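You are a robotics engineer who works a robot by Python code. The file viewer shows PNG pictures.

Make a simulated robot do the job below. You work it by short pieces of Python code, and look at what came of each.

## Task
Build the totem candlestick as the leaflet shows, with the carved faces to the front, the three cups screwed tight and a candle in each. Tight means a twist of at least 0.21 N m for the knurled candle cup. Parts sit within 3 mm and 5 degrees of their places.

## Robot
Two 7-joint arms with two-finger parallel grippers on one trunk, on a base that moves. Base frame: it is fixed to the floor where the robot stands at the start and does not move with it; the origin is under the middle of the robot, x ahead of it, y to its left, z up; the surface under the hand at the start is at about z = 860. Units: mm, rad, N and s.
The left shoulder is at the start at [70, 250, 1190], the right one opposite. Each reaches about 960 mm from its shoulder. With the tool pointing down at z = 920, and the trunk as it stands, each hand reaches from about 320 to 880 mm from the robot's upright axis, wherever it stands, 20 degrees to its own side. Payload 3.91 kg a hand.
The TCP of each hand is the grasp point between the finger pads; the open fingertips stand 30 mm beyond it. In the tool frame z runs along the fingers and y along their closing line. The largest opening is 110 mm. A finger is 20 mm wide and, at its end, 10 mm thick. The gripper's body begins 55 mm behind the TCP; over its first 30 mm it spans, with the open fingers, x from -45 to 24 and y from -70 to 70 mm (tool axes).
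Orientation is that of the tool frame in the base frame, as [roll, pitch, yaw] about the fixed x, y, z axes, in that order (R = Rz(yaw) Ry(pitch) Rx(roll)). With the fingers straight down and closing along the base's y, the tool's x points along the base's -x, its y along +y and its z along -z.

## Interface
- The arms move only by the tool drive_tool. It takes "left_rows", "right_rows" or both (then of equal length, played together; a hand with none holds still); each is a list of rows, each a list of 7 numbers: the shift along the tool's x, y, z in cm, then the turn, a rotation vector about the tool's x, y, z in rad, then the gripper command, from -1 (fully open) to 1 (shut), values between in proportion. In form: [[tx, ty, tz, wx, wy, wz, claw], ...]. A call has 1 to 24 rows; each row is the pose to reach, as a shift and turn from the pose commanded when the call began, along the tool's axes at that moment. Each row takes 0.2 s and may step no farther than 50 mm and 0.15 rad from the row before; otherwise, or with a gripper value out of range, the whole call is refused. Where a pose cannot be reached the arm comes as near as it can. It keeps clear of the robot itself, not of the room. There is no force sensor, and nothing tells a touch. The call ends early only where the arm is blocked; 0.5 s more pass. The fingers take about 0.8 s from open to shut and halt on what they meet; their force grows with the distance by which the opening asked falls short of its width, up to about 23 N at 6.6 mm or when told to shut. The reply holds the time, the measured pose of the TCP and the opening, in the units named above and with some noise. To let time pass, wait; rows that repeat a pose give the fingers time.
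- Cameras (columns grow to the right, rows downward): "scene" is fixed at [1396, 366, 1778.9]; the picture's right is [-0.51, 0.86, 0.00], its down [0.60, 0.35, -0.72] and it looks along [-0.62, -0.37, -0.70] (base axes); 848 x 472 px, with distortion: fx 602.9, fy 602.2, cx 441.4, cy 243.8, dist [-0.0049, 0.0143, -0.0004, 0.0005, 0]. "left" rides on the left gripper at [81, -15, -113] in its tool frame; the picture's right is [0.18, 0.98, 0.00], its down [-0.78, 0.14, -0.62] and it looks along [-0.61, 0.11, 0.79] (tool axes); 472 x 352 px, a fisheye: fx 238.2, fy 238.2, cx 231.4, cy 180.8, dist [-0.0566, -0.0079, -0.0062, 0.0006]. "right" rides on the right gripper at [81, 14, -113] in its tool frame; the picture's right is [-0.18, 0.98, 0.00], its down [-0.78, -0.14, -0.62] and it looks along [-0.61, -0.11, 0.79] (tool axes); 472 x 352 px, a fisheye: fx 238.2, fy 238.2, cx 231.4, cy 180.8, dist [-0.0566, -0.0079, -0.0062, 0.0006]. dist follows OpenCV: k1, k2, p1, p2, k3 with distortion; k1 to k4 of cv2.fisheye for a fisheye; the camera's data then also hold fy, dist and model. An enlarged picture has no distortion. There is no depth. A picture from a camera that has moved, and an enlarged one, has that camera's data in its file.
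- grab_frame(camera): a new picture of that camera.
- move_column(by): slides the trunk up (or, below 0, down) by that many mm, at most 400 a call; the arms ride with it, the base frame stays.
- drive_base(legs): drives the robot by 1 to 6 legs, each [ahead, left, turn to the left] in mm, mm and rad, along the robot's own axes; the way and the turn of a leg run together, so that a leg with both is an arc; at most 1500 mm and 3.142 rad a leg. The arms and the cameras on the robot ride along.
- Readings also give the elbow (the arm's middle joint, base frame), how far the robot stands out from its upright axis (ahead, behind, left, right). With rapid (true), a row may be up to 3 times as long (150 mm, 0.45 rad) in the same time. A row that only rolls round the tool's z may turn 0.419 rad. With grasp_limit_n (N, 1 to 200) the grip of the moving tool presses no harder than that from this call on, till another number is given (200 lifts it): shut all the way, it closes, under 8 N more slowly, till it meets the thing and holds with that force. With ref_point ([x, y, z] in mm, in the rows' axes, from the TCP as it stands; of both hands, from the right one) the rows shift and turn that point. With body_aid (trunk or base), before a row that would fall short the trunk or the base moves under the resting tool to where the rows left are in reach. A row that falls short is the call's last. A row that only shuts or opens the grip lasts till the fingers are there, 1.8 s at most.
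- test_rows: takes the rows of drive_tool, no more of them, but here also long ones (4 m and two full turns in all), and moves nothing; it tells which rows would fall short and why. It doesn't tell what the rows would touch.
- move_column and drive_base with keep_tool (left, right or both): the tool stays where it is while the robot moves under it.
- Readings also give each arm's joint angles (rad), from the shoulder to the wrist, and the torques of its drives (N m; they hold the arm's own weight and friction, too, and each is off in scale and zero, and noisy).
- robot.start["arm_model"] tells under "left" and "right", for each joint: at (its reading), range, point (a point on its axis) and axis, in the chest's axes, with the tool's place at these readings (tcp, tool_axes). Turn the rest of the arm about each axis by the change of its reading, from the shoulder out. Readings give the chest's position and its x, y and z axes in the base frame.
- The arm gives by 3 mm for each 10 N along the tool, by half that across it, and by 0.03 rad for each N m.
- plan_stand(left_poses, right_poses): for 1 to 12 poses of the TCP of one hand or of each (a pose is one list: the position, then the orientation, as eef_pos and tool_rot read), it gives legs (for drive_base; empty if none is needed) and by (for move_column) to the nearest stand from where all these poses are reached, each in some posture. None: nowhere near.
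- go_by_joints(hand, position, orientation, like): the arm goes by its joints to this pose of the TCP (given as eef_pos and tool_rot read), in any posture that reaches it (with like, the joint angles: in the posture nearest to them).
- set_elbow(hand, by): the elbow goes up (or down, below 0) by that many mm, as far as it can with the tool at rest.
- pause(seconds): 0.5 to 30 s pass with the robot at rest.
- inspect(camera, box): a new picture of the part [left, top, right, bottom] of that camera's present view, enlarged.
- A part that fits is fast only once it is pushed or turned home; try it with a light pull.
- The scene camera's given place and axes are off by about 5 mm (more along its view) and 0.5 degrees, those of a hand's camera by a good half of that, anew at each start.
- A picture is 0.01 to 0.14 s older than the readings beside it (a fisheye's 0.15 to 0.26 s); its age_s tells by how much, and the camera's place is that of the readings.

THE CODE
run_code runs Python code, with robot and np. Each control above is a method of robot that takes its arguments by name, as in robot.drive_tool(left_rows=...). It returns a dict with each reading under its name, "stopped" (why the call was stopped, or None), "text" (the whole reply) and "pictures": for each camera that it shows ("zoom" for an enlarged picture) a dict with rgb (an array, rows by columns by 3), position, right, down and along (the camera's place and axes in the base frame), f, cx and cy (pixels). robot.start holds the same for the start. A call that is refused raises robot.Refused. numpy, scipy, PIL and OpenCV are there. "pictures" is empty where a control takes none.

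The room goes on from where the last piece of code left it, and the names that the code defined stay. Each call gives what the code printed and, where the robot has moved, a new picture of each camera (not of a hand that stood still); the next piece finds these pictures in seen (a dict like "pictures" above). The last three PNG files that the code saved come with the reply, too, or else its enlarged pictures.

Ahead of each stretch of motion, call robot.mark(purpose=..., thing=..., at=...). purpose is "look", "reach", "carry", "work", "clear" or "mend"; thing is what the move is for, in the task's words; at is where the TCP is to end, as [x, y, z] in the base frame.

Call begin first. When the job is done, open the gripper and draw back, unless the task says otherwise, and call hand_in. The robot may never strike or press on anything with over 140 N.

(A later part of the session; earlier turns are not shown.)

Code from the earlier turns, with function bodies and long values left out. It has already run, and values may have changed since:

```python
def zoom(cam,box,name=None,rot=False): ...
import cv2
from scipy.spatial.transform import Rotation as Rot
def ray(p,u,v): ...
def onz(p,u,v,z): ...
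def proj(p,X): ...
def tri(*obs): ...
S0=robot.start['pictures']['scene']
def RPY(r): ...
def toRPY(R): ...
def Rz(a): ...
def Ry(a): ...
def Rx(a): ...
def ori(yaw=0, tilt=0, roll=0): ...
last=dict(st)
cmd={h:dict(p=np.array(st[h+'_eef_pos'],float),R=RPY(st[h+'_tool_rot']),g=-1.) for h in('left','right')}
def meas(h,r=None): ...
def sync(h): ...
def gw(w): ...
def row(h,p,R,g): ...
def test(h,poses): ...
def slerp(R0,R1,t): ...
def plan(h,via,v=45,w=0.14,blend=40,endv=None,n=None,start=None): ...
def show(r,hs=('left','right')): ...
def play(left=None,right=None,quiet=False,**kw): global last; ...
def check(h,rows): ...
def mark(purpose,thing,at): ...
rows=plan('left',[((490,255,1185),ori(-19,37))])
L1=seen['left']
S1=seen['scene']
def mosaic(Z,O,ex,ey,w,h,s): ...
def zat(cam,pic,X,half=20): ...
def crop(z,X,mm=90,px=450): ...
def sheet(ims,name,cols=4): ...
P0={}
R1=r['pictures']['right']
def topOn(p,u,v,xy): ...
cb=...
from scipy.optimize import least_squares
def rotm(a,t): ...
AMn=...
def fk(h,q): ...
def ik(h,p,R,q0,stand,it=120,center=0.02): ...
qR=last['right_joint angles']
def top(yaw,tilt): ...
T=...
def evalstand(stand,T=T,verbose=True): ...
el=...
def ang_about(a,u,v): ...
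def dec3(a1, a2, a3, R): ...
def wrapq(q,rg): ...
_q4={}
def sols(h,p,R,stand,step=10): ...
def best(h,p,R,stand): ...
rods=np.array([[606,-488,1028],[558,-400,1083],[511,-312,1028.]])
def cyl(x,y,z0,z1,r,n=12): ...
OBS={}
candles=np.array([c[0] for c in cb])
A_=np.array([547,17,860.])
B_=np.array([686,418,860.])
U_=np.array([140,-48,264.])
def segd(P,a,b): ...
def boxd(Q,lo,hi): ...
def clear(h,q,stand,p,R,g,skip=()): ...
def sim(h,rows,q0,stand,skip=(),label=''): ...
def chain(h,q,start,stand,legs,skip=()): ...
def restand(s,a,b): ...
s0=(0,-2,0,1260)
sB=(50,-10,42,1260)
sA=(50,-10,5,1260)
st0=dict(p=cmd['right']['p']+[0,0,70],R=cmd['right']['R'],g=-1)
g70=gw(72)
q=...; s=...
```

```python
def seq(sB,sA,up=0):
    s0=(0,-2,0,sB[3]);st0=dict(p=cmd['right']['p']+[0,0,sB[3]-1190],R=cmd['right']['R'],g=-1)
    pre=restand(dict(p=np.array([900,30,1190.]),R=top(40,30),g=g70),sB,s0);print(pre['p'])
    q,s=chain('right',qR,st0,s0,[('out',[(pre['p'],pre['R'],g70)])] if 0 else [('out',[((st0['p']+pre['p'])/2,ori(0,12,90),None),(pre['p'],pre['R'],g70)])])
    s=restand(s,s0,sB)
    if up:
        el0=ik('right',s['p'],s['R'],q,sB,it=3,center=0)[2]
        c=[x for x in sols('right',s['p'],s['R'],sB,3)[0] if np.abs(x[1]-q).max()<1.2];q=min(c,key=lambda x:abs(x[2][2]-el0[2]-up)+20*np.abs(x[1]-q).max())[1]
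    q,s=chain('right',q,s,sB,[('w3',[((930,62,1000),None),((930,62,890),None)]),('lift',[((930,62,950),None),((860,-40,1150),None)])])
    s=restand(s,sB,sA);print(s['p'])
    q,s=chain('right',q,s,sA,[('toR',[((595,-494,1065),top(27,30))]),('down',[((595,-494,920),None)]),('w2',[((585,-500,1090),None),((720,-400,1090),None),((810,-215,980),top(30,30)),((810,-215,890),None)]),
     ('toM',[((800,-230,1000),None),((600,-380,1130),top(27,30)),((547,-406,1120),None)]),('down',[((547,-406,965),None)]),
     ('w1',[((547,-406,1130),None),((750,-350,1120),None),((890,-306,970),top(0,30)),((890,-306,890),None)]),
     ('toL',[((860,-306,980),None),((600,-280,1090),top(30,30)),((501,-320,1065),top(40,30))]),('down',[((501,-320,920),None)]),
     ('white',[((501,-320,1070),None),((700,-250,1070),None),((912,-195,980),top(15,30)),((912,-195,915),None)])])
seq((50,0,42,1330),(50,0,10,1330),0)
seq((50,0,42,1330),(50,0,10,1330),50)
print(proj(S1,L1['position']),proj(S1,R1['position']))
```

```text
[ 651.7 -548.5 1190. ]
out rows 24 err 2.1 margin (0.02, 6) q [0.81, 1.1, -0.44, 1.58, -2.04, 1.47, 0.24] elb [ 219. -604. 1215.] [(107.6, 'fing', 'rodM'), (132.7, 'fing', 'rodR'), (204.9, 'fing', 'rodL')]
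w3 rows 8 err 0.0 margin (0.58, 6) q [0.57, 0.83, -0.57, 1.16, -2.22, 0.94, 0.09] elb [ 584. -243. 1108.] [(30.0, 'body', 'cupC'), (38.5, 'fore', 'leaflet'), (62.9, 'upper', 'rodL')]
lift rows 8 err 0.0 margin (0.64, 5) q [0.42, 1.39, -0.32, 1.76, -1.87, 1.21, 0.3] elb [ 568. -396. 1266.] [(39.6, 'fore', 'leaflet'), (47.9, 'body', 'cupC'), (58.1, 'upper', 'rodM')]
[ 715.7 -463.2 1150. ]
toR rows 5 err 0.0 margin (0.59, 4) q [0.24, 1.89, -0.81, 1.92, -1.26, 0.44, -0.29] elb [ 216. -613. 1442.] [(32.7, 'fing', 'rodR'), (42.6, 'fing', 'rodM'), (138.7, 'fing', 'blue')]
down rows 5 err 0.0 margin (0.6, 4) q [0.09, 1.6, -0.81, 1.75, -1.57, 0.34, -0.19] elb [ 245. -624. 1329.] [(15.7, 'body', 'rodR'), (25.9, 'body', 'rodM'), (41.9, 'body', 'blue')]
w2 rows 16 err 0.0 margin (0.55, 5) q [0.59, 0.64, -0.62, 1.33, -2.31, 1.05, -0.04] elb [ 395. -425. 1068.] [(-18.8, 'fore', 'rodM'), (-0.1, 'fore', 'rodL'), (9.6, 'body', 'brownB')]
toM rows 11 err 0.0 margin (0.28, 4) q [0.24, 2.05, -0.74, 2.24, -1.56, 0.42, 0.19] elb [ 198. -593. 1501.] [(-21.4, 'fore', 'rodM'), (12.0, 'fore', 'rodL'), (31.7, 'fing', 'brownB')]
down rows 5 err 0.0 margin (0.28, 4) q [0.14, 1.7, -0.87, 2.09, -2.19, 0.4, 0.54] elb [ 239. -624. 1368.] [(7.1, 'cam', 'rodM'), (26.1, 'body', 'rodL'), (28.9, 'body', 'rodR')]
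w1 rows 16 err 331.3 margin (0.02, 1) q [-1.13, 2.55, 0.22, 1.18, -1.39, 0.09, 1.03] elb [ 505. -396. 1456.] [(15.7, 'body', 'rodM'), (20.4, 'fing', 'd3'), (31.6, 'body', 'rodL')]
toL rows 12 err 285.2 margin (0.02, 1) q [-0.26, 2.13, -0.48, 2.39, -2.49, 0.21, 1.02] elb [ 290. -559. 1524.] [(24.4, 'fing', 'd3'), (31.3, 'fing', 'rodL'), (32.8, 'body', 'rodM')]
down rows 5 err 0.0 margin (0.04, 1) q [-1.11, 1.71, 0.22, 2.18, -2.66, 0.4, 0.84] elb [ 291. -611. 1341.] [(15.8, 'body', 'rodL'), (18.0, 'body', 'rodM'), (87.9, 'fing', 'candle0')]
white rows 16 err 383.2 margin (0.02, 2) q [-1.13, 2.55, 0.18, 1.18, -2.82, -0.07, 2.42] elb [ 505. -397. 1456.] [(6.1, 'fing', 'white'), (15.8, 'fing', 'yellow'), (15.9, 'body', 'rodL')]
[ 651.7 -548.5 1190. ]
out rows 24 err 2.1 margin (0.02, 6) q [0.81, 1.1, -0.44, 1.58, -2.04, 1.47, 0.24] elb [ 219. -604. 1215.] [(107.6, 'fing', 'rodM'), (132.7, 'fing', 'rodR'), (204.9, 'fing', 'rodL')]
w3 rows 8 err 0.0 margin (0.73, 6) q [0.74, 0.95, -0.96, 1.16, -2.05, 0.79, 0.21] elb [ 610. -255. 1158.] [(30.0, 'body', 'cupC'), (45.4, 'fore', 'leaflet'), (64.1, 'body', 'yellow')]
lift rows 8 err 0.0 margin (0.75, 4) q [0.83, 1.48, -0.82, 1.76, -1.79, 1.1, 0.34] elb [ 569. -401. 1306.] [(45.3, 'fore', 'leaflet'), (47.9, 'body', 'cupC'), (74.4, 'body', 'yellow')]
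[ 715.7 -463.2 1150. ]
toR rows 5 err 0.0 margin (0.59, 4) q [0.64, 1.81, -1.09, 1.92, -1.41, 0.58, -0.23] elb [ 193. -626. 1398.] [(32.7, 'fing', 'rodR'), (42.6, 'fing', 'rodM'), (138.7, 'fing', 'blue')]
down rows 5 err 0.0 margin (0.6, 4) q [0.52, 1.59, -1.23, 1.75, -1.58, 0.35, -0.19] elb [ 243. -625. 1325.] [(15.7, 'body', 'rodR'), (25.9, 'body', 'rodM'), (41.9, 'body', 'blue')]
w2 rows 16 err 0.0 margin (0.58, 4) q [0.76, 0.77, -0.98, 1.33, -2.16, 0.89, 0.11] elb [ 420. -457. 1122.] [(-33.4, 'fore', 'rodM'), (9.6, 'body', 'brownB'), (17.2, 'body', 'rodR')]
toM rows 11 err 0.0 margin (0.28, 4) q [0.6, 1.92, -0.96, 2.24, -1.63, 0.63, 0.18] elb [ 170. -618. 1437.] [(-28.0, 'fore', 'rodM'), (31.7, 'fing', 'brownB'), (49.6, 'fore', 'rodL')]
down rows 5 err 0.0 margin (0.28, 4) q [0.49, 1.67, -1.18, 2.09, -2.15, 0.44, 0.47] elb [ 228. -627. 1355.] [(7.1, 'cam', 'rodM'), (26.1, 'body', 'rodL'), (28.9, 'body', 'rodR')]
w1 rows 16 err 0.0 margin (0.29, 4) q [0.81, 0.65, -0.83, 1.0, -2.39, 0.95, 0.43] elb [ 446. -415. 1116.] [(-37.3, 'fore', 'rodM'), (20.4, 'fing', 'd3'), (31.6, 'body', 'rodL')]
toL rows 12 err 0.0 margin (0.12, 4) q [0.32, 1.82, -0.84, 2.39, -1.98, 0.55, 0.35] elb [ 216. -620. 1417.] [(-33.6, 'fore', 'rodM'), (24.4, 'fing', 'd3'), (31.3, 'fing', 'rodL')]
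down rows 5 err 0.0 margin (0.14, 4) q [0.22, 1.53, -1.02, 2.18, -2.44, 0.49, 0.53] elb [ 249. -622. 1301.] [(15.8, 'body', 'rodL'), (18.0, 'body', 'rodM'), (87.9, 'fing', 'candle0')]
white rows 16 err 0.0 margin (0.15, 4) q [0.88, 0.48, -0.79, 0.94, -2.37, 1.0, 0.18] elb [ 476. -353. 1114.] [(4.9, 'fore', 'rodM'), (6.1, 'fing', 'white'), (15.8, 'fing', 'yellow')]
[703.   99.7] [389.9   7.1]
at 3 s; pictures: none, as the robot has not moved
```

```python
def hv(a,d): return d*np.array([np.cos(np.radians(a)),np.sin(np.radians(a)),0])
def seq(sA,tm=30):
    s0=(0,-2,0,sA[3]);st0=dict(p=cmd['right']['p']+[0,0,sA[3]-1190],R=cmd['right']['R'],g=-1)
    s=restand(st0,s0,sA);print(sA,s['p'])
    q,s=chain('right',qR,s,sA,[('out',[((720,-220,1170),ori(35,12,90),None),((900,-10,1080),top(60,30),g70),((936,62,990),None)]),('w3',[((936,62,890),None)]),
     ('toR',[((936,62,950),None),((880,-120,1080),None),((700,-430,1090),top(30,30)),((595,-494,1065),top(27,30))]),('down',[((595,-494,920),None)]),('w2',[((595,-494,1090),None),((720,-400,1090),None),((810,-215,980),top(50,tm)),((810,-215,890),None)]),
     ('toM',[((800,-230,1000),None),((640,-380,1130),top(35,tm)),((547,-406,1120),None)]),('down',[((547,-406,965 if tm<45 else 915),None)]),
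     ('w1',[((547,-406,1130),None),((750,-350,1120),None),((890,-306,970),top(0,30)),((890,-306,890),None)]),
     ('toL',[((860,-306,980),None),((600,-280,1090),top(30,30)),((501,-320,1065),top(30,30))]),('down',[((501,-320,920),None)]),
     ('white',[((501,-320,1070),None),((700,-250,1070),None),((912,-195,980),top(15,tm)),((912,-195,915),None)]),
     ('toM',[((900,-195,1000),None),((640,-380,1140),top(27,tm)),((547,-406,1140),None)]),('down',[((547,-406,965 if tm<45 else 940),None)]),
     ('greenA',[((547,-406,1130),None),((520,-200,1080),top(10,30)),((472,-68,1000),top(-10,30)),((472,-68,915),None)]),
     ('toR',[((500,-68,1040),None),((680,-350,1100),None),((595,-494,1090),top(27,30))]),
     ('greenB',[((640,-350,1130),None),((500,-100,1100),None),((480,200,1050),None),((390,400,1000),top(20,30)),((390,400,915),None)]),
     ])
seq((70,90,20,1260));seq((70,90,20,1260),50)
```

```text
(70, 90, 20, 1260) [ 588.  -162.2 1188.4]
out rows 22 err 1.2 margin (0.02, 6) q [1.0, 0.55, -0.65, 1.07, -2.05, 1.32, -0.49] elb [ 572. -201. 1088.] [(17.2, 'upper', 'rodM'), (32.9, 'fore', 'leaflet'), (34.2, 'upper', 'rodL')]
w3 rows 4 err 0.0 margin (0.71, 6) q [0.91, 0.49, -0.67, 0.93, -2.06, 1.16, -0.6] elb [ 558. -187. 1055.] [(18.5, 'upper', 'candle1'), (20.0, 'fore', 'candle2'), (32.7, 'fore', 'leaflet')]
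toR rows 19 err 0.0 margin (0.37, 2) q [0.73, 2.2, -1.37, 1.8, -0.67, 0.6, -0.95] elb [ 201. -483. 1427.] [(9.2, 'upper', 'rodL'), (9.4, 'upper', 'rodM'), (25.8, 'upper', 'candle1')]
down rows 5 err 0.0 margin (0.4, 2) q [0.85, 1.97, -1.7, 1.7, -0.63, 0.38, -1.12] elb [ 252. -509. 1348.] [(15.7, 'body', 'rodR'), (25.9, 'body', 'rodM'), (41.9, 'body', 'blue')]
w2 rows 15 err 52.7 margin (0.02, 1) q [-1.13, 2.01, 0.41, 1.5, -0.71, 0.35, -0.87] elb [ 501. -399. 1320.] [(15.9, 'body', 'rodR'), (16.3, 'body', 'brownB'), (25.9, 'body', 'rodM')]
toM rows 12 err 0.0 margin (0.05, 1) q [0.69, 2.39, -1.27, 2.09, -0.64, 0.61, -0.96] elb [ 155. -448. 1481.] [(29.5, 'fing', 'brownB'), (30.7, 'fing', 'rodM'), (44.7, 'fing', 'white')]
down rows 5 err 0.0 margin (0.2, 2) q [0.69, 2.12, -1.56, 2.03, -0.73, 0.3, -1.06] elb [ 226. -492. 1408.] [(6.7, 'cam', 'rodM'), (22.8, 'body', 'rodR'), (34.1, 'body', 'rodL')]
w1 rows 16 err 51.9 margin (0.02, 1) q [-1.13, 2.33, 0.02, 1.3, -0.71, 0.09, 0.2] elb [ 561. -305. 1361.] [(15.6, 'body', 'rodM'), (20.4, 'fing', 'd3'), (28.9, 'body', 'rodR')]
toL rows 12 err 0.0 margin (0.04, 1) q [0.58, 2.4, -1.33, 2.4, -1.05, 0.24, -0.49] elb [ 175. -438. 1499.] [(24.4, 'fing', 'd3'), (31.2, 'fing', 'rodL'), (34.2, 'body', 'rodM')]
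down rows 5 err 0.0 margin (0.12, 4) q [-0.06, 2.08, -1.21, 2.27, -1.03, -0.31, -0.56] elb [ 358. -450. 1441.] [(15.9, 'body', 'rodL'), (23.5, 'body', 'rodM'), (80.4, 'body', 'candle0')]
white rows 16 err 82.1 margin (0.02, 1) q [-1.13, 2.31, 0.32, 1.32, -1.14, 0.25, 0.34] elb [ 560. -306. 1361.] [(6.1, 'fing', 'white'), (15.8, 'fing', 'yellow'), (16.1, 'body', 'rodL')]
toM rows 13 err 19.5 margin (0.02, 1) q [0.82, 2.41, -1.25, 2.12, -0.87, 0.66, -0.61] elb [ 126. -454. 1459.] [(5.3, 'fing', 'white'), (22.0, 'fing', 'yellow'), (40.8, 'fing', 'rodM')]
down rows 5 err 0.0 margin (0.19, 2) q [0.74, 2.13, -1.58, 2.07, -1.06, 0.24, -0.63] elb [ 217. -494. 1404.] [(7.1, 'cam', 'rodM'), (26.1, 'body', 'rodL'), (28.9, 'body', 'rodR')]
greenA rows 15 err 244.4 margin (0.02, 2) q [-1.13, 2.55, 0.28, 2.49, 0.42, -1.34, -0.26] elb [ 587. -220. 1387.] [(5.0, 'fing', 'greenA'), (5.7, 'fing', 'rodM'), (22.6, 'fing', 'candle0')]
toR rows 16 err 176.7 margin (0.02, 1) q [0.05, 2.37, -1.23, 1.81, 0.43, 0.58, -1.81] elb [ 313. -397. 1535.] [(5.8, 'fing', 'greenA'), (32.9, 'fing', 'rodM'), (35.4, 'body', 'candle0')]
greenB rows 25 err 729.1 margin (0.02, 2) q [-1.13, 2.55, 1.1, 2.3, 0.91, -1.55, -0.36] elb [ 586. -209. 1399.] [(0.0, 'fing', 'greenB'), (28.9, 'fing', 'rodM'), (41.3, 'fing', 'rodR')]
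(70, 90, 20, 1260) [ 588.  -162.2 1188.4]
out rows 22 err 1.2 margin (0.02, 6) q [1.0, 0.55, -0.65, 1.07, -2.05, 1.32, -0.49] elb [ 572. -201. 1088.] [(17.2, 'upper', 'rodM'), (32.9, 'fore', 'leaflet'), (34.2, 'upper', 'rodL')]
w3 rows 4 err 0.0 margin (0.71, 6) q [0.91, 0.49, -0.67, 0.93, -2.06, 1.16, -0.6] elb [ 558. -187. 1055.] [(18.5, 'upper', 'candle1'), (20.0, 'fore', 'candle2'), (32.7, 'fore', 'leaflet')]
toR rows 19 err 0.0 margin (0.37, 2) q [0.73, 2.2, -1.37, 1.8, -0.67, 0.6, -0.95] elb [ 201. -483. 1427.] [(9.2, 'upper', 'rodL'), (9.4, 'upper', 'rodM'), (25.8, 'upper', 'candle1')]
down rows 5 err 0.0 margin (0.4, 2) q [0.85, 1.97, -1.7, 1.7, -0.63, 0.38, -1.12] elb [ 252. -509. 1348.] [(15.7, 'body', 'rodR'), (25.9, 'body', 'rodM'), (41.9, 'body', 'blue')]
w2 rows 15 err 0.0 margin (0.36, 2) q [0.23, 1.26, -0.56, 1.5, -1.17, 0.52, -0.91] elb [ 394. -459. 1137.] [(-53.6, 'fore', 'rodM'), (13.1, 'body', 'brownB'), (15.9, 'body', 'rodR')]
toM rows 12 err 0.0 margin (0.17, 2) q [0.89, 2.39, -1.49, 2.08, -0.15, 0.52, -1.53] elb [ 115. -462. 1439.] [(-50.5, 'fore', 'rodM'), (24.3, 'body', 'brownB'), (39.3, 'body', 'd2')]
down rows 6 err 0.0 margin (0.2, 2) q [1.35, 2.12, -2.14, 1.91, -0.15, 0.34, -1.88] elb [ 161. -514. 1293.] [(23.3, 'cam', 'rodM'), (33.6, 'body', 'rodR'), (43.4, 'fing', 'rodL')]
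w1 rows 17 err 53.0 margin (0.02, 1) q [-1.13, 2.38, -0.05, 1.3, 0.05, 0.07, -0.49] elb [ 569. -287. 1367.] [(20.4, 'fing', 'd3'), (23.3, 'cam', 'rodM'), (33.7, 'body', 'rodR')]
toL rows 12 err 0.0 margin (0.04, 1) q [0.41, 2.44, -1.29, 2.4, -0.44, 0.14, -1.06] elb [ 209. -414. 1532.] [(24.4, 'fing', 'd3'), (31.2, 'fing', 'rodL'), (34.2, 'body', 'rodM')]
down rows 5 err 0.0 margin (0.12, 4) q [0.32, 2.04, -1.44, 2.27, -0.54, -0.17, -1.14] elb [ 300. -480. 1417.] [(15.9, 'body', 'rodL'), (23.5, 'body', 'rodM'), (80.4, 'body', 'candle0')]
white rows 16 err 101.0 margin (0.02, 1) q [-1.13, 2.24, 0.29, 1.46, -0.35, -0.27, -0.52] elb [ 549. -330. 1352.] [(6.1, 'fing', 'white'), (15.8, 'fing', 'yellow'), (16.1, 'body', 'rodL')]
toM rows 13 err 28.0 margin (0.02, 1) q [1.05, 2.44, -1.48, 2.15, -0.54, 0.46, -1.06] elb [  77. -463. 1409.] [(5.3, 'fing', 'white'), (19.9, 'fing', 'yellow'), (43.9, 'fing', 'rodM')]
down rows 6 err 0.0 margin (0.15, 2) q [1.43, 2.21, -2.11, 2.0, -0.61, 0.24, -1.35] elb [ 121. -507. 1282.] [(24.2, 'cam', 'rodM'), (40.4, 'body', 'rodL'), (42.8, 'fing', 'rodR')]
greenA rows 15 err 243.1 margin (0.02, 2) q [-1.13, 2.55, 0.28, 2.49, 0.42, -1.34, -0.26] elb [ 587. -220. 1387.] [(5.0, 'fing', 'greenA'), (15.6, 'fing', 'rodM'), (20.1, 'fing', 'candle0')]
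toR rows 16 err 176.7 margin (0.02, 1) q [0.05, 2.37, -1.23, 1.81, 0.43, 0.58, -1.81] elb [ 313. -397. 1535.] [(5.8, 'fing', 'greenA'), (32.9, 'fing', 'rodM'), (35.4, 'body', 'candle0')]
greenB rows 25 err 729.1 margin (0.02, 2) q [-1.13, 2.55, 1.1, 2.3, 0.91, -1.55, -0.36] elb [ 586. -209. 1399.] [(0.0, 'fing', 'greenB'), (28.9, 'fing', 'rodM'), (41.3, 'fing', 'rodR')]
at 3 s; pictures: none, as the robot has not moved
```

```python
def stand():
    x,y,th=last['robot x, y, heading'];return (x,y,np.degrees(th),last['chest position'][2])
def body(r):
    global last
    last=r
    for h in cmd: sync(h)
    print(r['text'])
sB=(60,-20,42,1320);s0=(0,-2,0,1320)
pre=restand(dict(p=np.array([900,25,1185.]),R=top(45,30),g=g70),sB,s0);print(pre['p'])
mark('reach','washer',(936,66,890))
body(robot.move_column(by=130))
rows=plan('right',[((cmd['right']['p']+pre['p'])/2,ori(2,14,90),None),(pre['p'],pre['R'],g70)],w=0.148,n=24)
print(check('right',rows));sim('right',rows,last['right_joint angles'],stand())
print(max(np.linalg.norm(Rot.from_matrix(a[1].T@b[1]).as_rotvec()) for a,b in zip(rows[:-1],rows[1:])))
```

```text
[ 654.4 -530.6 1185. ]
time: 4.8
left_eef_pos: [489.2, 255.9, 1316.7]
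left_tool_rot: [3.138, 0.65, 2.81]
left_gripper_width: 110.1
left_joint angles: [1.712, 1.189, -1.223, 2.327, -1.681, 1.44, -2.313]
left_joint torques: [12.78, -2.49, 6.84, -2.97, -0.18, -0.16, -0.01]
left_elbow: [235.0, 615.9, 1349.4]
right_eef_pos: [400.6, -416.6, 1247.1]
right_tool_rot: [3.14, -0.003, -3.141]
right_gripper_width: 110.0
right_joint angles: [0.881, 1.372, -0.442, 2.201, -1.401, 2.005, -2.347]
right_joint torques: [15.44, 8.78, 6.05, -0.75, 0.24, -0.02, 0.06]
right_elbow: [147.7, -642.8, 1277.5]
trunk travel left (down, up): [-755.0, 185.0]
robot x, y, heading: [-0.8, -2.4, 0.001]
stands out: [534.0, 290.0, 689.0, 721.0]
chest position: [2.9, 0.2, 1319.5]
chest axes: [[1.0, 0.0, -0.0026], [0.0, 1.0, 0.0003], [0.0026, -0.0003, 1.0]]
every row is in reach
 rows 24 err 2.0 margin (0.02, 6) q [0.82, 1.08, -0.43, 1.59, -2.02, 1.49, 0.17] elb [ 227. -599. 1200.] [(95.2, 'fing', 'rodM'), (127.3, 'fing', 'rodR'), (195.2, 'fing', 'rodL')]
0.13569353324086195
at 5 s; pictures: scene, right, left
```

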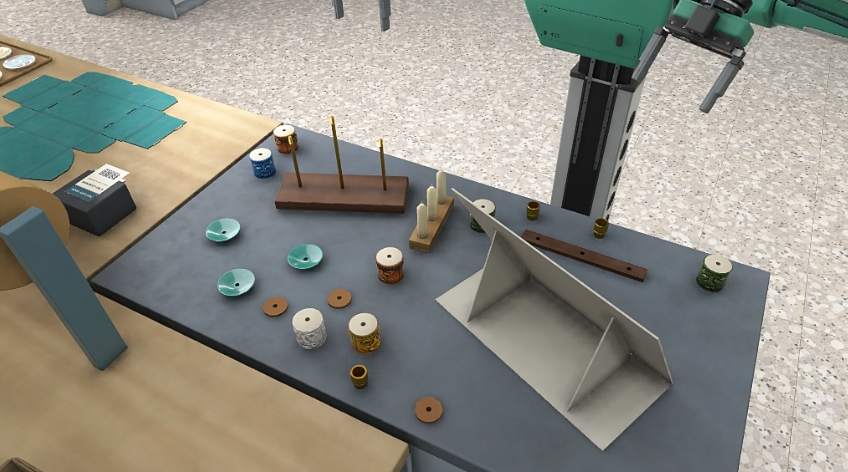

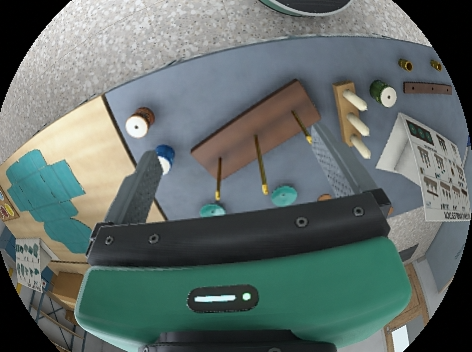

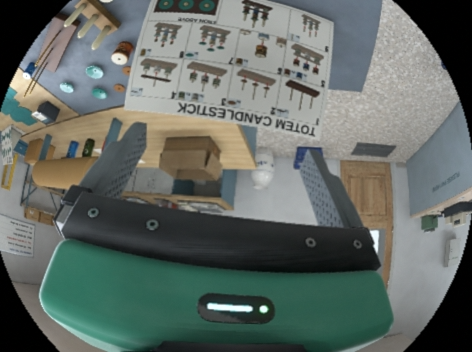

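```python
from scipy.ndimage import map_coordinates,gaussian_filter
def Rc(p):
    U,_,Vt=np.linalg.svd(np.stack([p['right'],p['down'],p['along']],1));return U@Vt
CORR={c:np.zeros(6) for c in('scene','left','right')}
FR={}   # frames: name -> dict(cam,pic,d)
def fix(p,cam,d=None):
    q=dict(p);R=Rc(p);c=CORR[cam]+(0 if d is None else d)
    q['position']=np.array(p['position'],float)+R@c[:3];R2=R@Rot.from_rotvec(c[3:]).as_matrix()
    q['right'],q['down'],q['along']=R2.T;return q
def frame(name,cam):
    FR[name]=dict(cam=cam,pic=robot.grab_frame(camera=cam)['pictures'][cam],d=np.zeros(6),Z={});return FR[name]
def fp(name,z=None):
    F=FR[name];p=dict(z or F['pic'])
    for k in('position','right','down','along'): p[k]=F['pic'][k]
    return fix(p,F['cam'],F['d'])
def shot(name,X,mm=70,key=None):
    F=FR[name];p=fp(name);H_,W_=p['rgb'].shape[:2];u,v=proj(p,X)
    if not(3<u<W_-3 and 3<v<H_-3): return None
    half=max(mm/2*p['f']/np.linalg.norm(X-p['position']),12);half=min(half,H_/2-1)
    u=np.clip(u,half,W_-half);v=np.clip(v,half,H_-half)
    z=zoom(F['cam'],[int(round(u-half)),int(round(v-half)),int(round(u+half)),int(round(v+half))])
    if key: F['Z'][key]=z
    return z
def samp(p,P,order=1):
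    uv=proj(p,P.reshape(-1,3)).reshape(*P.shape[:-1],2).astype(np.float32)
    return cv2.remap(p['rgb'],uv[...,0],uv[...,1],cv2.INTER_CUBIC)
def flat(p,X,mm,px=400):
    a=(np.arange(px)-px/2)*mm/px;ys,xs=np.meshgrid(-a,-a)   # picture: up = +x, left = +y
    return samp(p,np.stack([X[0]+xs,X[1]+ys,np.full_like(xs,X[2])],-1))
def facing(p,X,mm,px=400):
    X=np.array(X,float);al=X-p['position'];d=np.linalg.norm(al);al/=d;ri=np.cross(al,[0,0,1.]);ri/=np.linalg.norm(ri);dn=np.cross(al,ri)
    a=(np.arange(px)-px/2)*mm/px;us,vs=np.meshgrid(a,a)
    return dict(rgb=samp(p,X+us[...,None]*ri+vs[...,None]*dn),position=p['position'],right=ri,down=dn,along=al,f=d*px/mm,cx=px/2,cy=px/2)
def circ(p,X,r,search=6,tol=1.0,arc=None,fixr=False,sign=0):
    """fit a level circle of radius about r near X; returns centre, radius, rms, share of inliers, picture"""
    X=np.array(X,float);mm=2*(r+search+4);px=int(min(mm*12,900));s=px/mm
    im=flat(p,X,mm,px);g=gaussian_filter(im.astype(np.float32),(1.3,1.3,0))
    gy,gx=np.gradient(g,axis=(0,1));an=np.radians(np.arange(0,360,3.) if arc is None else np.arange(arc[0],arc[1],3.))
    n=np.stack([-np.sin(an),-np.cos(an)],1)   # (col,row) direction of world angle
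    def rad(cu,cv_,rr):
        U=cu[...,None]+rr[...,None]*n[:,0];V=cv_[...,None]+rr[...,None]*n[:,1]
        D=np.stack([map_coordinates(gx[...,k],[V,U],order=1)*n[:,0]+map_coordinates(gy[...,k],[V,U],order=1)*n[:,1] for k in range(3)],-1)
        return np.linalg.norm(D,axis=-1) if sign==0 else np.maximum(sign*D.sum(-1),0)
    o=np.arange(-search,search+.01,0.2)*s;cu,cv_=np.meshgrid(px/2+o,px/2+o)
    bestv=-1
    for rr in ([r] if fixr else r+np.arange(-0.6,0.61,0.3)*tol):
        sc=np.sqrt(rad(cu,cv_,np.full_like(cu,rr*s))).mean(-1)
        if sc.max()>bestv: bestv=sc.max();k=sc.argmax();c=np.array([cu.flat[k],cv_.flat[k],rr*s])
    for w in(0.6,0.4):
        rr=c[2]+np.arange(-w,w+.001,0.02)*s;G=rad(np.full_like(rr,c[0]),np.full_like(rr,c[1]),rr)
        Wt=np.maximum(G-0.7*G.max(0),0)+1e-9;re=(Wt*rr[:,None]).sum(0)/Wt.sum(0);pts=c[:2]+re[:,None]*n
        wt=np.sqrt(np.minimum(G.max(0)/np.median(G.max(0)+1e-9),1))
        f=lambda x:(np.linalg.norm(pts-x[:2],axis=1)-(r*s if fixr else x[2]))/s*wt
        sol=least_squares(f,c,loss='cauchy',f_scale=0.08);c=sol.x
    e=np.abs(f(c));C=np.array([X[0]-(c[1]-px/2)/s,X[1]-(c[0]-px/2)/s,X[2]])
    v=im.copy()
    for a in np.radians(np.arange(0,360,12)): cv2.circle(v,(int((c[0]+c[2]*np.cos(a))*16),int((c[1]+c[2]*np.sin(a))*16)),int(16*max(1,px/300)),(255,0,0),-1,cv2.LINE_AA,4)
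    return C,c[2]/s,float(np.median(e)),float((e<0.15).mean()),cv2.resize(v,(300,300),interpolation=cv2.INTER_AREA)
LM={n:P0[n].copy() for n in P0}
for n in('d1','d2','d3'): LM[n][2]=864
LM['greenB']=np.array([392.4,410.4,917]);
for i,(u,v) in enumerate(((538,240),(582,254),(628,269))): LM['bar%d'%i]=onz(S0,u,v,870)
for i,n in enumerate('RML'): LM['tip'+n]=rods[i].copy()
RAD={n:(2.75 if n[:3]=='tip' else 11.5 if n[:3]=='cup' else 4.75) for n in LM}
for n in('cupA','cupB','cupC'): LM[n]=onz(S0,*proj(S0,LM[n]),902)
OB={}
def measure(name,keys,search=5,out='a.png',cols=6):
    ims=[]
    for n in keys:
        z=FR[name]['Z'].get(n) or shot(name,LM[n],2*(RAD[n]+search+10),n)
        if z is None: print(n,'out of view');continue
        p=fp(name,z);C,r,e,sh,im=circ(p,LM[n],RAD[n],search,tol=0.5)
        d=Rc(p).T@(C-p['position']);OB[name,n]=d/np.linalg.norm(d)
        print(name,n,C,'d',C-LM[n],'r %.2f e %.2f in %.2f'%(r,e,sh));cv2.putText(im,name+' '+n,(5,20),0,0.6,(255,255,0),2);ims.append(im)
    if ims and out: sheet(ims,out,cols)
frame('S','scene');frame('r2','right');frame('l2','left')
measure('S',list(LM),4,'a.png',8)
measure('r2',['brownA','greenA','tipR','tipM','tipL','cupA','cupB','bar0','bar1','bar2','d1','d2'],9,'b.png')
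measure('l2',['brownB','d1','d2','d3','w2','w1','blue'],9,'c.png')
```

```text
S blue [ 581.9 -625.8  917. ] d [ 1.3 -0.8  0. ] r 4.68 e 0.02 in 1.00
S brownA [ 473.1 -645.7  917. ] d [-2.5 -1.9  0. ] r 4.69 e 0.03 in 1.00
S brownB [ 712.5 -159.3  917. ] d [4.8 3.9 0. ] r 4.68 e 0.02 in 1.00
S white [ 923.  -196.7  917. ] d [ 0.2 -3.6  0. ] r 4.68 e 0.01 in 1.00
S yellow [ 880.2 -102.8  917. ] d [ 0.8 -1.4  0. ] r 4.68 e 0.01 in 1.00
S greenA [480.3 -68.2 917. ] d [-1.5 -0.6  0. ] r 4.69 e 0.02 in 1.00
S greenB [396.5 413.9 917. ] d [4.1 3.5 0. ] r 4.27 e 0.11 in 0.58
S d1 [ 795.8 -551.   864. ] d [-1.   1.7  0. ] r 4.68 e 0.01 in 1.00
S d2 [ 767.8 -340.3  864. ] d [-1.8  0.2  0. ] r 4.69 e 0.02 in 1.00
S d3 [ 896.7 -413.   864. ] d [-2.3  0.5  0. ] r 4.68 e 0.01 in 1.00
S w1 [ 900.9 -306.7  866. ] d [-0.6 -0.2  0. ] r 4.68 e 0.01 in 1.00
S w2 [ 819.8 -210.7  866. ] d [-0.9 -0.1  0. ] r 4.69 e 0.01 in 1.00
S w3 [942.   72.8 866. ] d [-0.4  1.   0. ] r 4.68 e 0.01 in 1.00
S cupA [405.5  18.4 902. ] d [2.6 0.3 0. ] r 11.70 e 0.12 in 0.59
S cupB [383.8 170.4 902. ] d [3.8 1.3 0. ] r 11.65 e 0.13 in 0.55
S cupC [959.4 -56.9 902. ] d [ 1.4 -0.   0. ] r 10.94 e 0.06 in 0.99
S bar0 [464.7  61.6 870. ] d [-4.4 -2.1  0. ] r 4.82 e 0.03 in 1.00
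S bar1 [458.5 161.8 870. ] d [-2.7 -0.4  0. ] r 4.83 e 0.03 in 1.00
S bar2 [452.2 262.  870. ] d [-2.2  1.4  0. ] r 4.84 e 0.03 in 1.00
S tipR [ 604.  -488.5 1028. ] d [-2.  -0.5  0. ] r 3.00 e 0.03 in 0.94
S tipM [ 557.5 -400.  1083. ] d [-0.5  0.   0. ] r 2.99 e 0.04 in 0.84
S tipL [ 511.3 -310.5 1028. ] d [0.3 1.5 0. ] r 2.99 e 0.03 in 0.88
r2 brownA [ 479.6 -636.   917. ] d [4.  7.8 0. ] r 4.63 e 0.02 in 1.00
r2 greenA [485.8 -64.  917. ] d [4.1 3.6 0. ] r 4.62 e 0.02 in 1.00
r2 tipR [ 609.7 -478.4 1028. ] d [3.7 9.6 0. ] r 2.61 e 0.07 in 0.71
r2 tipM [ 550.9 -390.5 1083. ] d [-7.1  9.5  0. ] r 2.57 e 0.09 in 0.73
r2 tipL [ 510.  -305.9 1028. ] d [-1.   6.1  0. ] r 3.20 e 0.10 in 0.65
r2 cupA [405.   18.6 902. ] d [2.2 0.4 0. ] r 10.79 e 0.05 in 0.99
r2 cupB [383.3 167.6 902. ] d [ 3.2 -1.4  0. ] r 10.77 e 0.04 in 0.94
r2 bar0 [473.   66.7 870. ] d [3.9 3.  0. ] r 4.79 e 0.03 in 0.97
r2 bar1 [466.6 165.8 870. ] d [5.5 3.6 0. ] r 4.79 e 0.02 in 0.98
r2 bar2 [460.  264.2 870. ] d [5.6 3.6 0. ] r 4.71 e 0.03 in 0.97
r2 d1 [ 805.6 -543.4  864. ] d [8.8 9.2 0. ] r 4.30 e 0.13 in 0.54
r2 d2 [ 775.6 -331.3  864. ] d [6.1 9.3 0. ] r 4.63 e 0.03 in 1.00
l2 brownB [ 711.8 -156.9  917. ] d [4.1 6.3 0. ] r 4.60 e 0.03 in 1.00
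l2 d1 [ 797.7 -550.1  864. ] d [1.  2.5 0. ] r 4.58 e 0.05 in 0.94
l2 d2 [ 771.  -339.4  864. ] d [1.5 1.1 0. ] r 4.59 e 0.05 in 0.95
l2 d3 [ 899.8 -414.   864. ] d [ 0.8 -0.5  0. ] r 4.55 e 0.04 in 0.95
l2 w2 [ 822.3 -210.2  866. ] d [1.6 0.4 0. ] r 4.59 e 0.03 in 1.00
l2 w1 [ 903.1 -307.2  866. ] d [ 1.6 -0.7  0. ] r 4.60 e 0.05 in 0.93
l2 blue [ 578.9 -617.9  917. ] d [-1.6  7.2  0. ] r 4.36 e 0.03 in 0.84
at 5 s; pictures: b.png, c.png
```

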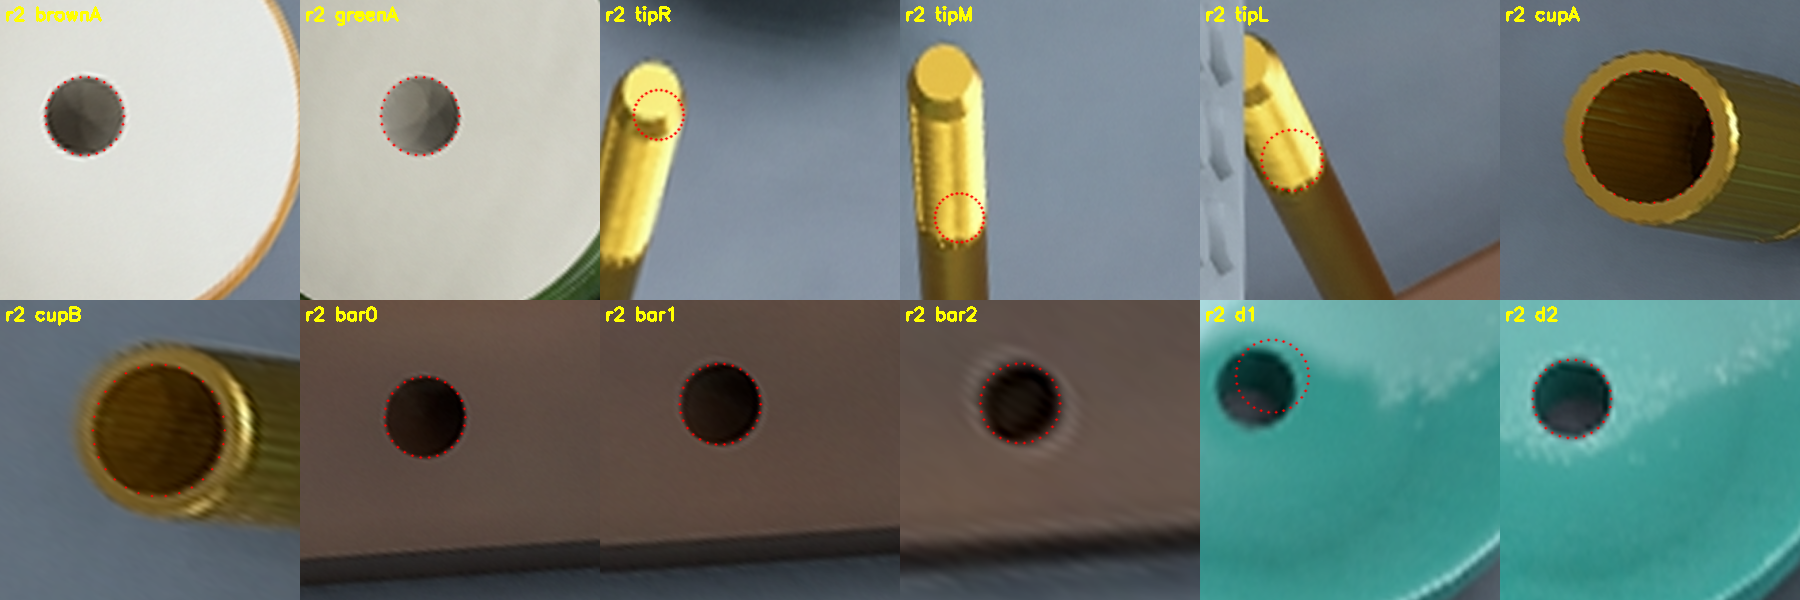

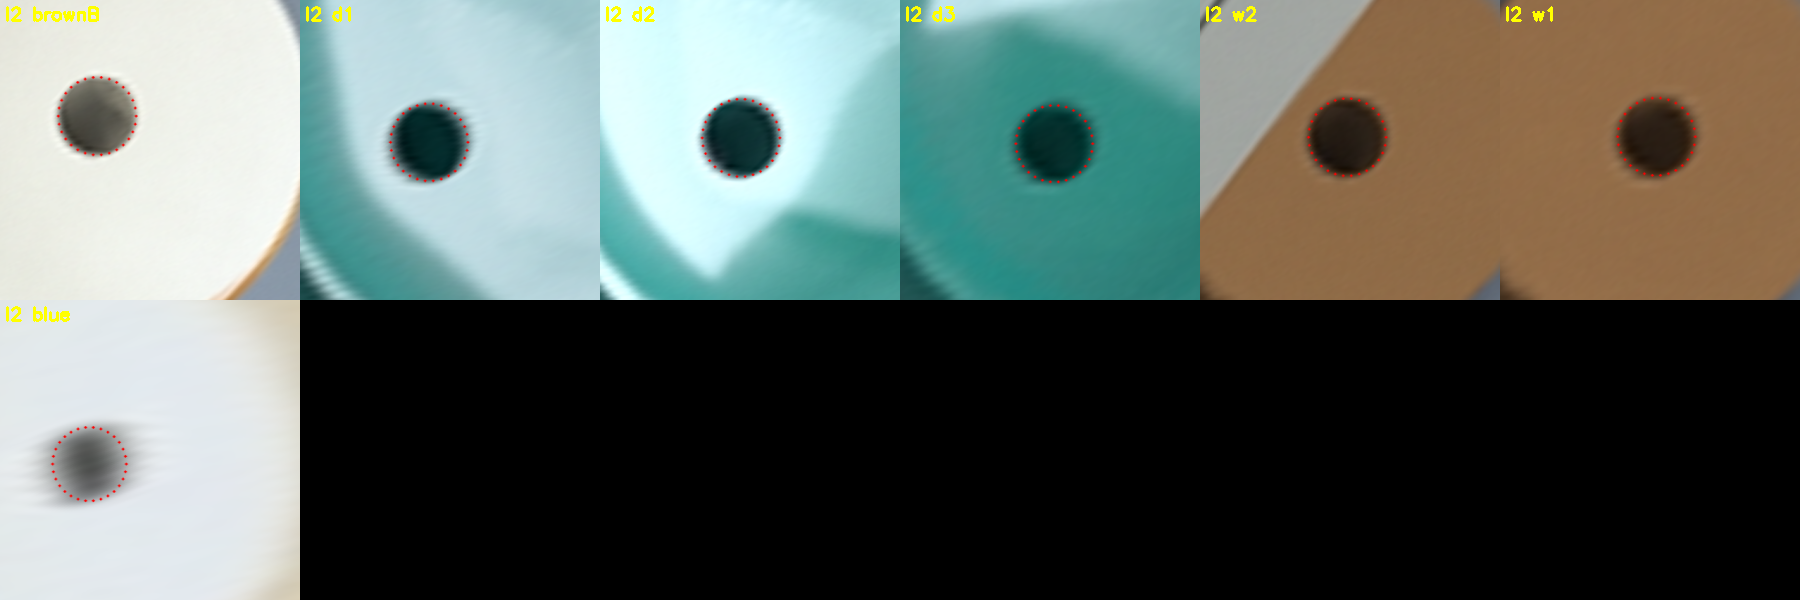

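```python
for k in [('S','greenB'),('S','cupA'),('S','cupB'),('r2','tipR'),('r2','tipM'),('r2','tipL'),('r2','d1'),('l2','blue')]: OB.pop(k)
GR=dict(tot=['blue','brownA','brownB','white','yellow','greenA','greenB'],w=['w1','w2','w3'],d=['d1','d2','d3'],cup=['cupA','cupB','cupC'],bar=['bar0','bar1','bar2'],tip=['tipR','tipL'])
ZP={'w1':(866,2),'d1':(864,3)}
def ba(verbose=True,sp=0.6,sr=0.0015):
    fr=[f for f in FR if FR[f]['cam']!='scene' and any(k[0]==f for k in OB)];lm=[n for n in LM if any(k[1]==n for k in OB)];cams=list(CORR)
    x0=np.r_[np.concatenate([CORR[c] for c in cams]),np.concatenate([FR[f]['d'] for f in fr]),np.concatenate([LM[n] for n in lm])]
    obs=list(OB.items());RC={f:Rc(FR[f]['pic']) for f in FR};L0_={n:LM[n].copy() for n in lm}
    def un(x):
        C={c:x[6*i:6*i+6] for i,c in enumerate(cams)};o=18;D={f:x[o+6*i:o+6*i+6] for i,f in enumerate(fr)};o+=6*len(fr)
        return C,D,{n:x[o+3*i:o+3*i+3] for i,n in enumerate(lm)}
    def res(x,split=False):
        C,D,L=un(x);PO={}
        for f in set(k[0] for k,_ in obs):
            c=C[FR[f]['cam']]+D.get(f,0);PO[f]=(FR[f]['pic']['position']+RC[f]@c[:3],RC[f]@Rot.from_rotvec(c[3:]).as_matrix())
        r=[];mm=[]
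        for (f,n),d in obs:
            v=PO[f][1].T@(L[n]-PO[f][0]);l=np.linalg.norm(v);e=v-d*l;mm.append(np.linalg.norm(e))
            r.append(e/(0.12 if FR[f]['cam']=='scene' else 0.06+0.0003*l))
        if split: return mm
        r=np.concatenate(r);r=r/np.sqrt(np.sqrt(1+(r/3)**2))
        pr=[C['scene']/np.array([5,5,8,.009,.009,.009]),C['left']/np.array([3,3,4,.005,.005,.005]),C['right']/np.array([3,3,4,.005,.005,.005])]
        pr+=[D[f]/np.array([sp]*3+[sr]*3)/FR[f].get('loose',1) for f in fr]+[(L[n]-L0_[n])/200 for n in lm]
        for g in GR.values():
            g=[n for n in g if n in L]
            if len(g)>1: z=np.array([L[n][2] for n in g]);pr.append((z-z.mean())/0.1)
        pr+=[[(L[n][2]-z)/s] for n,(z,s) in ZP.items() if n in L]
        if all('tip'+k in L for k in 'RML'): pr.append((L['tipR'][:2]+L['tipL'][:2]-2*L['tipM'][:2])/0.05)
        if all('tip'+k in L for k in 'RL') and 'bar0' in L: pr.append([(np.linalg.norm(L['tipR']-L['tipL'])-np.linalg.norm(L['bar0']-L['bar2']))/0.1])
        for k in 'RML':
            if 'foot'+k in L and 'tip'+k in L: pr.append((L['foot'+k][:2]-L['tip'+k][:2])/0.05)
        return np.r_[r,np.concatenate(pr)]
    s=least_squares(res,x0,x_scale=np.r_[np.tile([1,1,1,.002,.002,.002],3+len(fr)),np.ones(3*len(lm))],max_nfev=25)
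    C,D,L=un(s.x);CORR.update(C);LM.update({n:L[n].copy() for n in L})
    for f in fr: FR[f]['d']=D[f]
    mm=res(s.x,True)
    if verbose:
        print('cost %.1f n %d'%(s.cost,len(obs)),'worst',[(obs[i][0],round(mm[i],2)) for i in np.argsort(mm)[::-1][:5]])
        for c in cams: print(c,C[c][:3],np.degrees(C[c][3:]).round(2).tolist())
        for f in fr[-5:]: print(f,D[f][:3],np.degrees(D[f][3:]).round(2).tolist())
ba()
RAD.update(tipR=3,tipM=3,tipL=3,cupA=10.9,cupB=10.9,cupC=10.9)
for n in RAD:
    if abs(RAD[n]-4.75)<.01: RAD[n]=4.7
p=fp('r2')
for n,(du,dv) in dict(tipR=(53,89),tipM=(44,72)).items():
    z0=rods['RML'.index(n[3])];X=z0+np.array([150-dv,150-du,0])*31.5/300
    q=dict(FR['r2']['pic']);d=Rc(q).T@(X-q['position']);OB['r2',n]=d/np.linalg.norm(d)
ba()
measure('S',['greenB','cupA','cupB','tipR','tipM','tipL'],3,'a.png');FR['r2']['Z']={}
measure('r2',['tipR','tipM','d1'],2,'b.png')
ba();print({k:v.round(1).tolist() for k,v in LM.items()})
```

```text
cost 2.7 n 33 worst [(('r2', 'bar2'), np.float64(0.23)), (('l2', 'd3'), np.float64(0.17)), (('l2', 'd1'), np.float64(0.15)), (('r2', 'bar0'), np.float64(0.09)), (('r2', 'bar1'), np.float64(0.08))]
scene [2.4 0.6 2.9] [-0.23, -0.03, 0.17]
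left [1.6 0.1 3. ] [0.12, 0.18, -0.08]
right [-2.1 -1.1 -0.5] [0.06, 0.01, 0.18]
r2 [-0.1 -0.  -0. ] [0.01, 0.0, 0.02]
l2 [0.1 0.  0.1] [0.01, 0.02, -0.01]
cost 2.9 n 35 worst [(('r2', 'bar2'), np.float64(0.23)), (('l2', 'd3'), np.float64(0.17)), (('l2', 'd1'), np.float64(0.15)), (('r2', 'bar0'), np.float64(0.08)), (('l2', 'w1'), np.float64(0.08))]
scene [2.3 0.5 2.7] [-0.23, -0.03, 0.16]
left [1.6 0.1 3. ] [0.12, 0.18, -0.08]
right [-2.1 -1.1 -0.4] [0.06, 0.02, 0.18]
r2 [-0.1 -0.  -0. ] [0.01, 0.0, 0.02]
l2 [0.1 0.  0.1] [0.01, 0.02, -0.01]
S greenB [389.3 407.4 917. ] d [-3.1 -3.   0. ] r 4.92 e 0.16 in 0.49
S cupA [407.7  22.1 901.2] d [3.2 3.2 0. ] r 10.33 e 0.18 in 0.46
S cupB [386.3 172.3 901.2] d [3.1 3.2 0. ] r 10.15 e 0.13 in 0.53
S tipR [ 609.8 -479.3 1027.9] d [0.  0.1 0. ] r 2.97 e 0.03 in 0.94
S tipM [ 564.2 -390.8 1082.8] d [ 0. -0.  0.] r 2.96 e 0.03 in 0.85
S tipL [ 518.6 -302.1 1027.9] d [-0. -0.  0.] r 2.96 e 0.03 in 0.88
r2 tipR [ 609.6 -479.3 1027.9] d [-0.2  0.1  0. ] r 2.98 e 0.03 in 1.00
r2 tipM [ 564.1 -390.7 1082.8] d [-0.1  0.1  0. ] r 2.94 e 0.02 in 0.97
r2 d1 [ 799.9 -542.7  865. ] d [-0.2 -0.   0. ] r 4.60 e 0.05 in 0.97
cost 2.9 n 39 worst [(('r2', 'bar2'), np.float64(0.24)), (('l2', 'd3'), np.float64(0.18)), (('r2', 'cupB'), np.float64(0.15)), (('l2', 'd1'), np.float64(0.15)), (('r2', 'bar0'), np.float64(0.1))]
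scene [2.5 0.4 2.8] [-0.24, -0.04, 0.17]
left [1.7 0.1 3. ] [0.12, 0.17, -0.08]
right [-2.2 -1.  -0.4] [0.06, 0.01, 0.18]
r2 [-0.1 -0.  -0. ] [0.01, 0.0, 0.02]
l2 [0.1 0.  0.1] [0.01, 0.02, -0.01]
{'blue': [585.4, -619.0, 914.8], 'brownA': [477.6, -638.0, 914.8], 'brownB': [715.7, -155.1, 914.8], 'white': [924.8, -193.3, 914.8], 'yellow': [882.4, -99.5, 914.8], 'greenA': [485.8, -63.4, 914.8], 'greenB': [386.8, 407.4, 914.8], 'd1': [800.0, -542.9, 865.0], 'd2': [772.6, -333.4, 865.0], 'd3': [900.2, -406.3, 865.0], 'w1': [904.1, -301.3, 866.2], 'w2': [823.8, -205.4, 866.2], 'w3': [945.5, 76.1, 866.2], 'cupA': [405.1, 21.0, 898.8], 'cupB': [383.6, 171.6, 898.8], 'cupC': [960.8, -54.6, 898.8], 'bar0': [472.6, 66.4, 869.8], 'bar1': [466.6, 165.9, 869.8], 'bar2': [460.5, 265.4, 869.7], 'tipR': [609.8, -479.5, 1027.9], 'tipM': [564.2, -390.8, 1082.8], 'tipL': [518.6, -302.2, 1027.9]}
at 5 s; pictures: a.png, b.png
```

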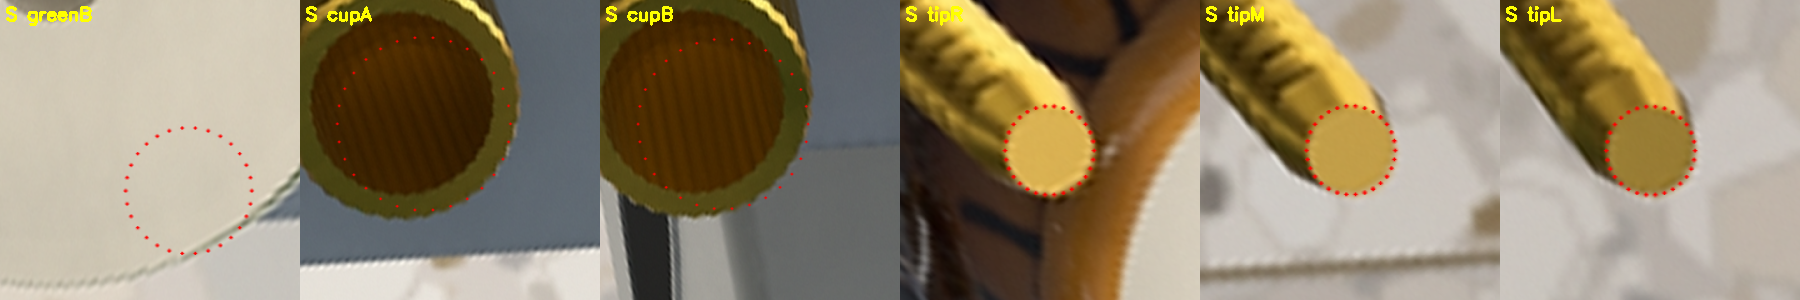

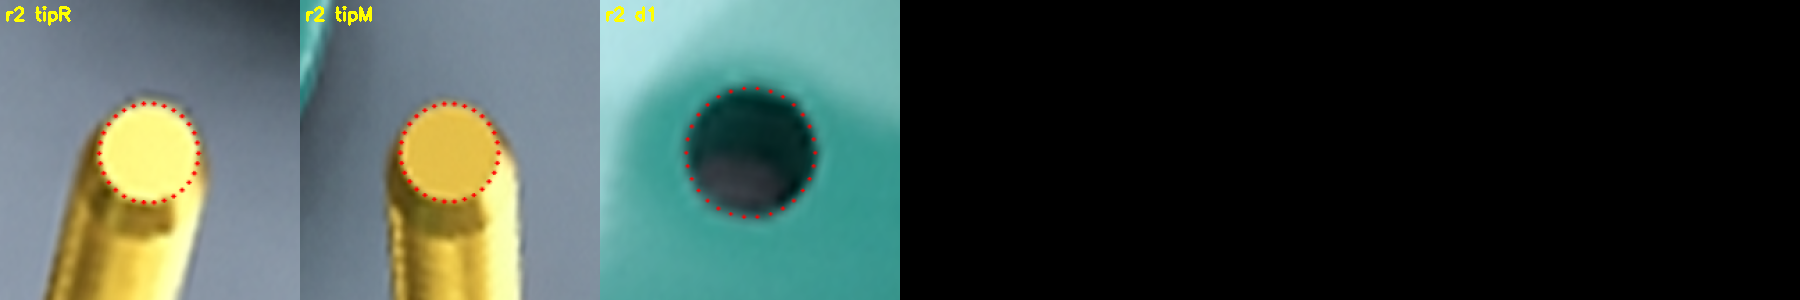

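```python
for n in('greenB','cupA','cupB'): OB.pop(('S',n));FR['S']['Z'].pop(n)
LM['greenB']=onz(fp('S'),715.5,263,914.8)
measure('S',['greenB','cupA','cupB'],9,'a.png');ba()
print({k:LM[k].round(1).tolist() for k in('greenB','cupA','cupB','cupC')})
r=play(right=rows);print(r['text'])
```

```text
S greenB [404.9 418.2 914.8] d [-0.9  4.9  0. ] r 4.66 e 0.01 in 1.00
S cupA [407.5  23.7 898.8] d [2.4 2.6 0. ] r 10.92 e 0.05 in 0.92
S cupB [386.3 175.2 898.8] d [2.7 3.6 0. ] r 10.93 e 0.06 in 0.97
cost 3.0 n 39 worst [(('r2', 'bar2'), np.float64(0.22)), (('l2', 'd3'), np.float64(0.18)), (('l2', 'd1'), np.float64(0.15)), (('r2', 'cupB'), np.float64(0.14)), (('r2', 'cupA'), np.float64(0.1))]
scene [2.7 0.3 3. ] [-0.24, -0.05, 0.17]
left [1.6 0.1 3. ] [0.12, 0.17, -0.08]
right [-2.2 -0.9 -0.4] [0.08, 0.01, 0.19]
r2 [-0.1 -0.  -0. ] [0.01, 0.0, 0.02]
l2 [0.1 0.  0.1] [0.01, 0.02, -0.01]
{'greenB': [404.9, 418.1, 914.8], 'cupA': [405.3, 22.8, 896.8], 'cupB': [383.9, 174.7, 896.8], 'cupC': [959.7, -55.6, 896.8]}
right p [ 652.5 -528.7 1188. ] err [-1.9  1.9  3. ] rot err deg [ 0.  -0.3  0.1] w 72.1 q [0.88, 1.14, -0.53, 1.61, -1.96, 1.45, 0.21] elb [219.5, -610.5, 1216.4]
t 10.9 stopped None
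time: 10.9
left_eef_pos: [489.4, 255.6, 1316.9]
left_tool_rot: [3.137, 0.65, 2.81]
left_gripper_width: 110.1
left_joint angles: [1.723, 1.185, -1.216, 2.321, -1.67, 1.449, -2.313]
left_joint torques: [12.72, -2.93, 7.28, -2.27, -0.33, -0.26, 0.05]
left_elbow: [234.8, 612.6, 1347.3]
right_eef_pos: [652.5, -528.7, 1188.0]
right_tool_rot: [-3.141, -0.528, 0.053]
right_gripper_width: 72.1
right_joint angles: [0.881, 1.136, -0.531, 1.614, -1.96, 1.447, 0.208]
right_joint torques: [25.73, 10.34, 7.53, 1.96, 0.06, -0.63, 0.08]
right_elbow: [219.5, -610.5, 1216.4]
right joints allow a turn about the tool's z of: [3.316, -3.142]
trunk travel left (down, up): [-755.0, 185.0]
robot x, y, heading: [-0.8, -2.4, 0.001]
stands out: [684.0, 290.0, 688.0, 686.0]
chest position: [3.7, -0.3, 1315.3]
chest axes: [[1.0, 0.0, -0.0031], [0.0, 1.0, 0.0004], [0.0031, -0.0004, 1.0]]
at 11 s; pictures: scene, right, a.png
```

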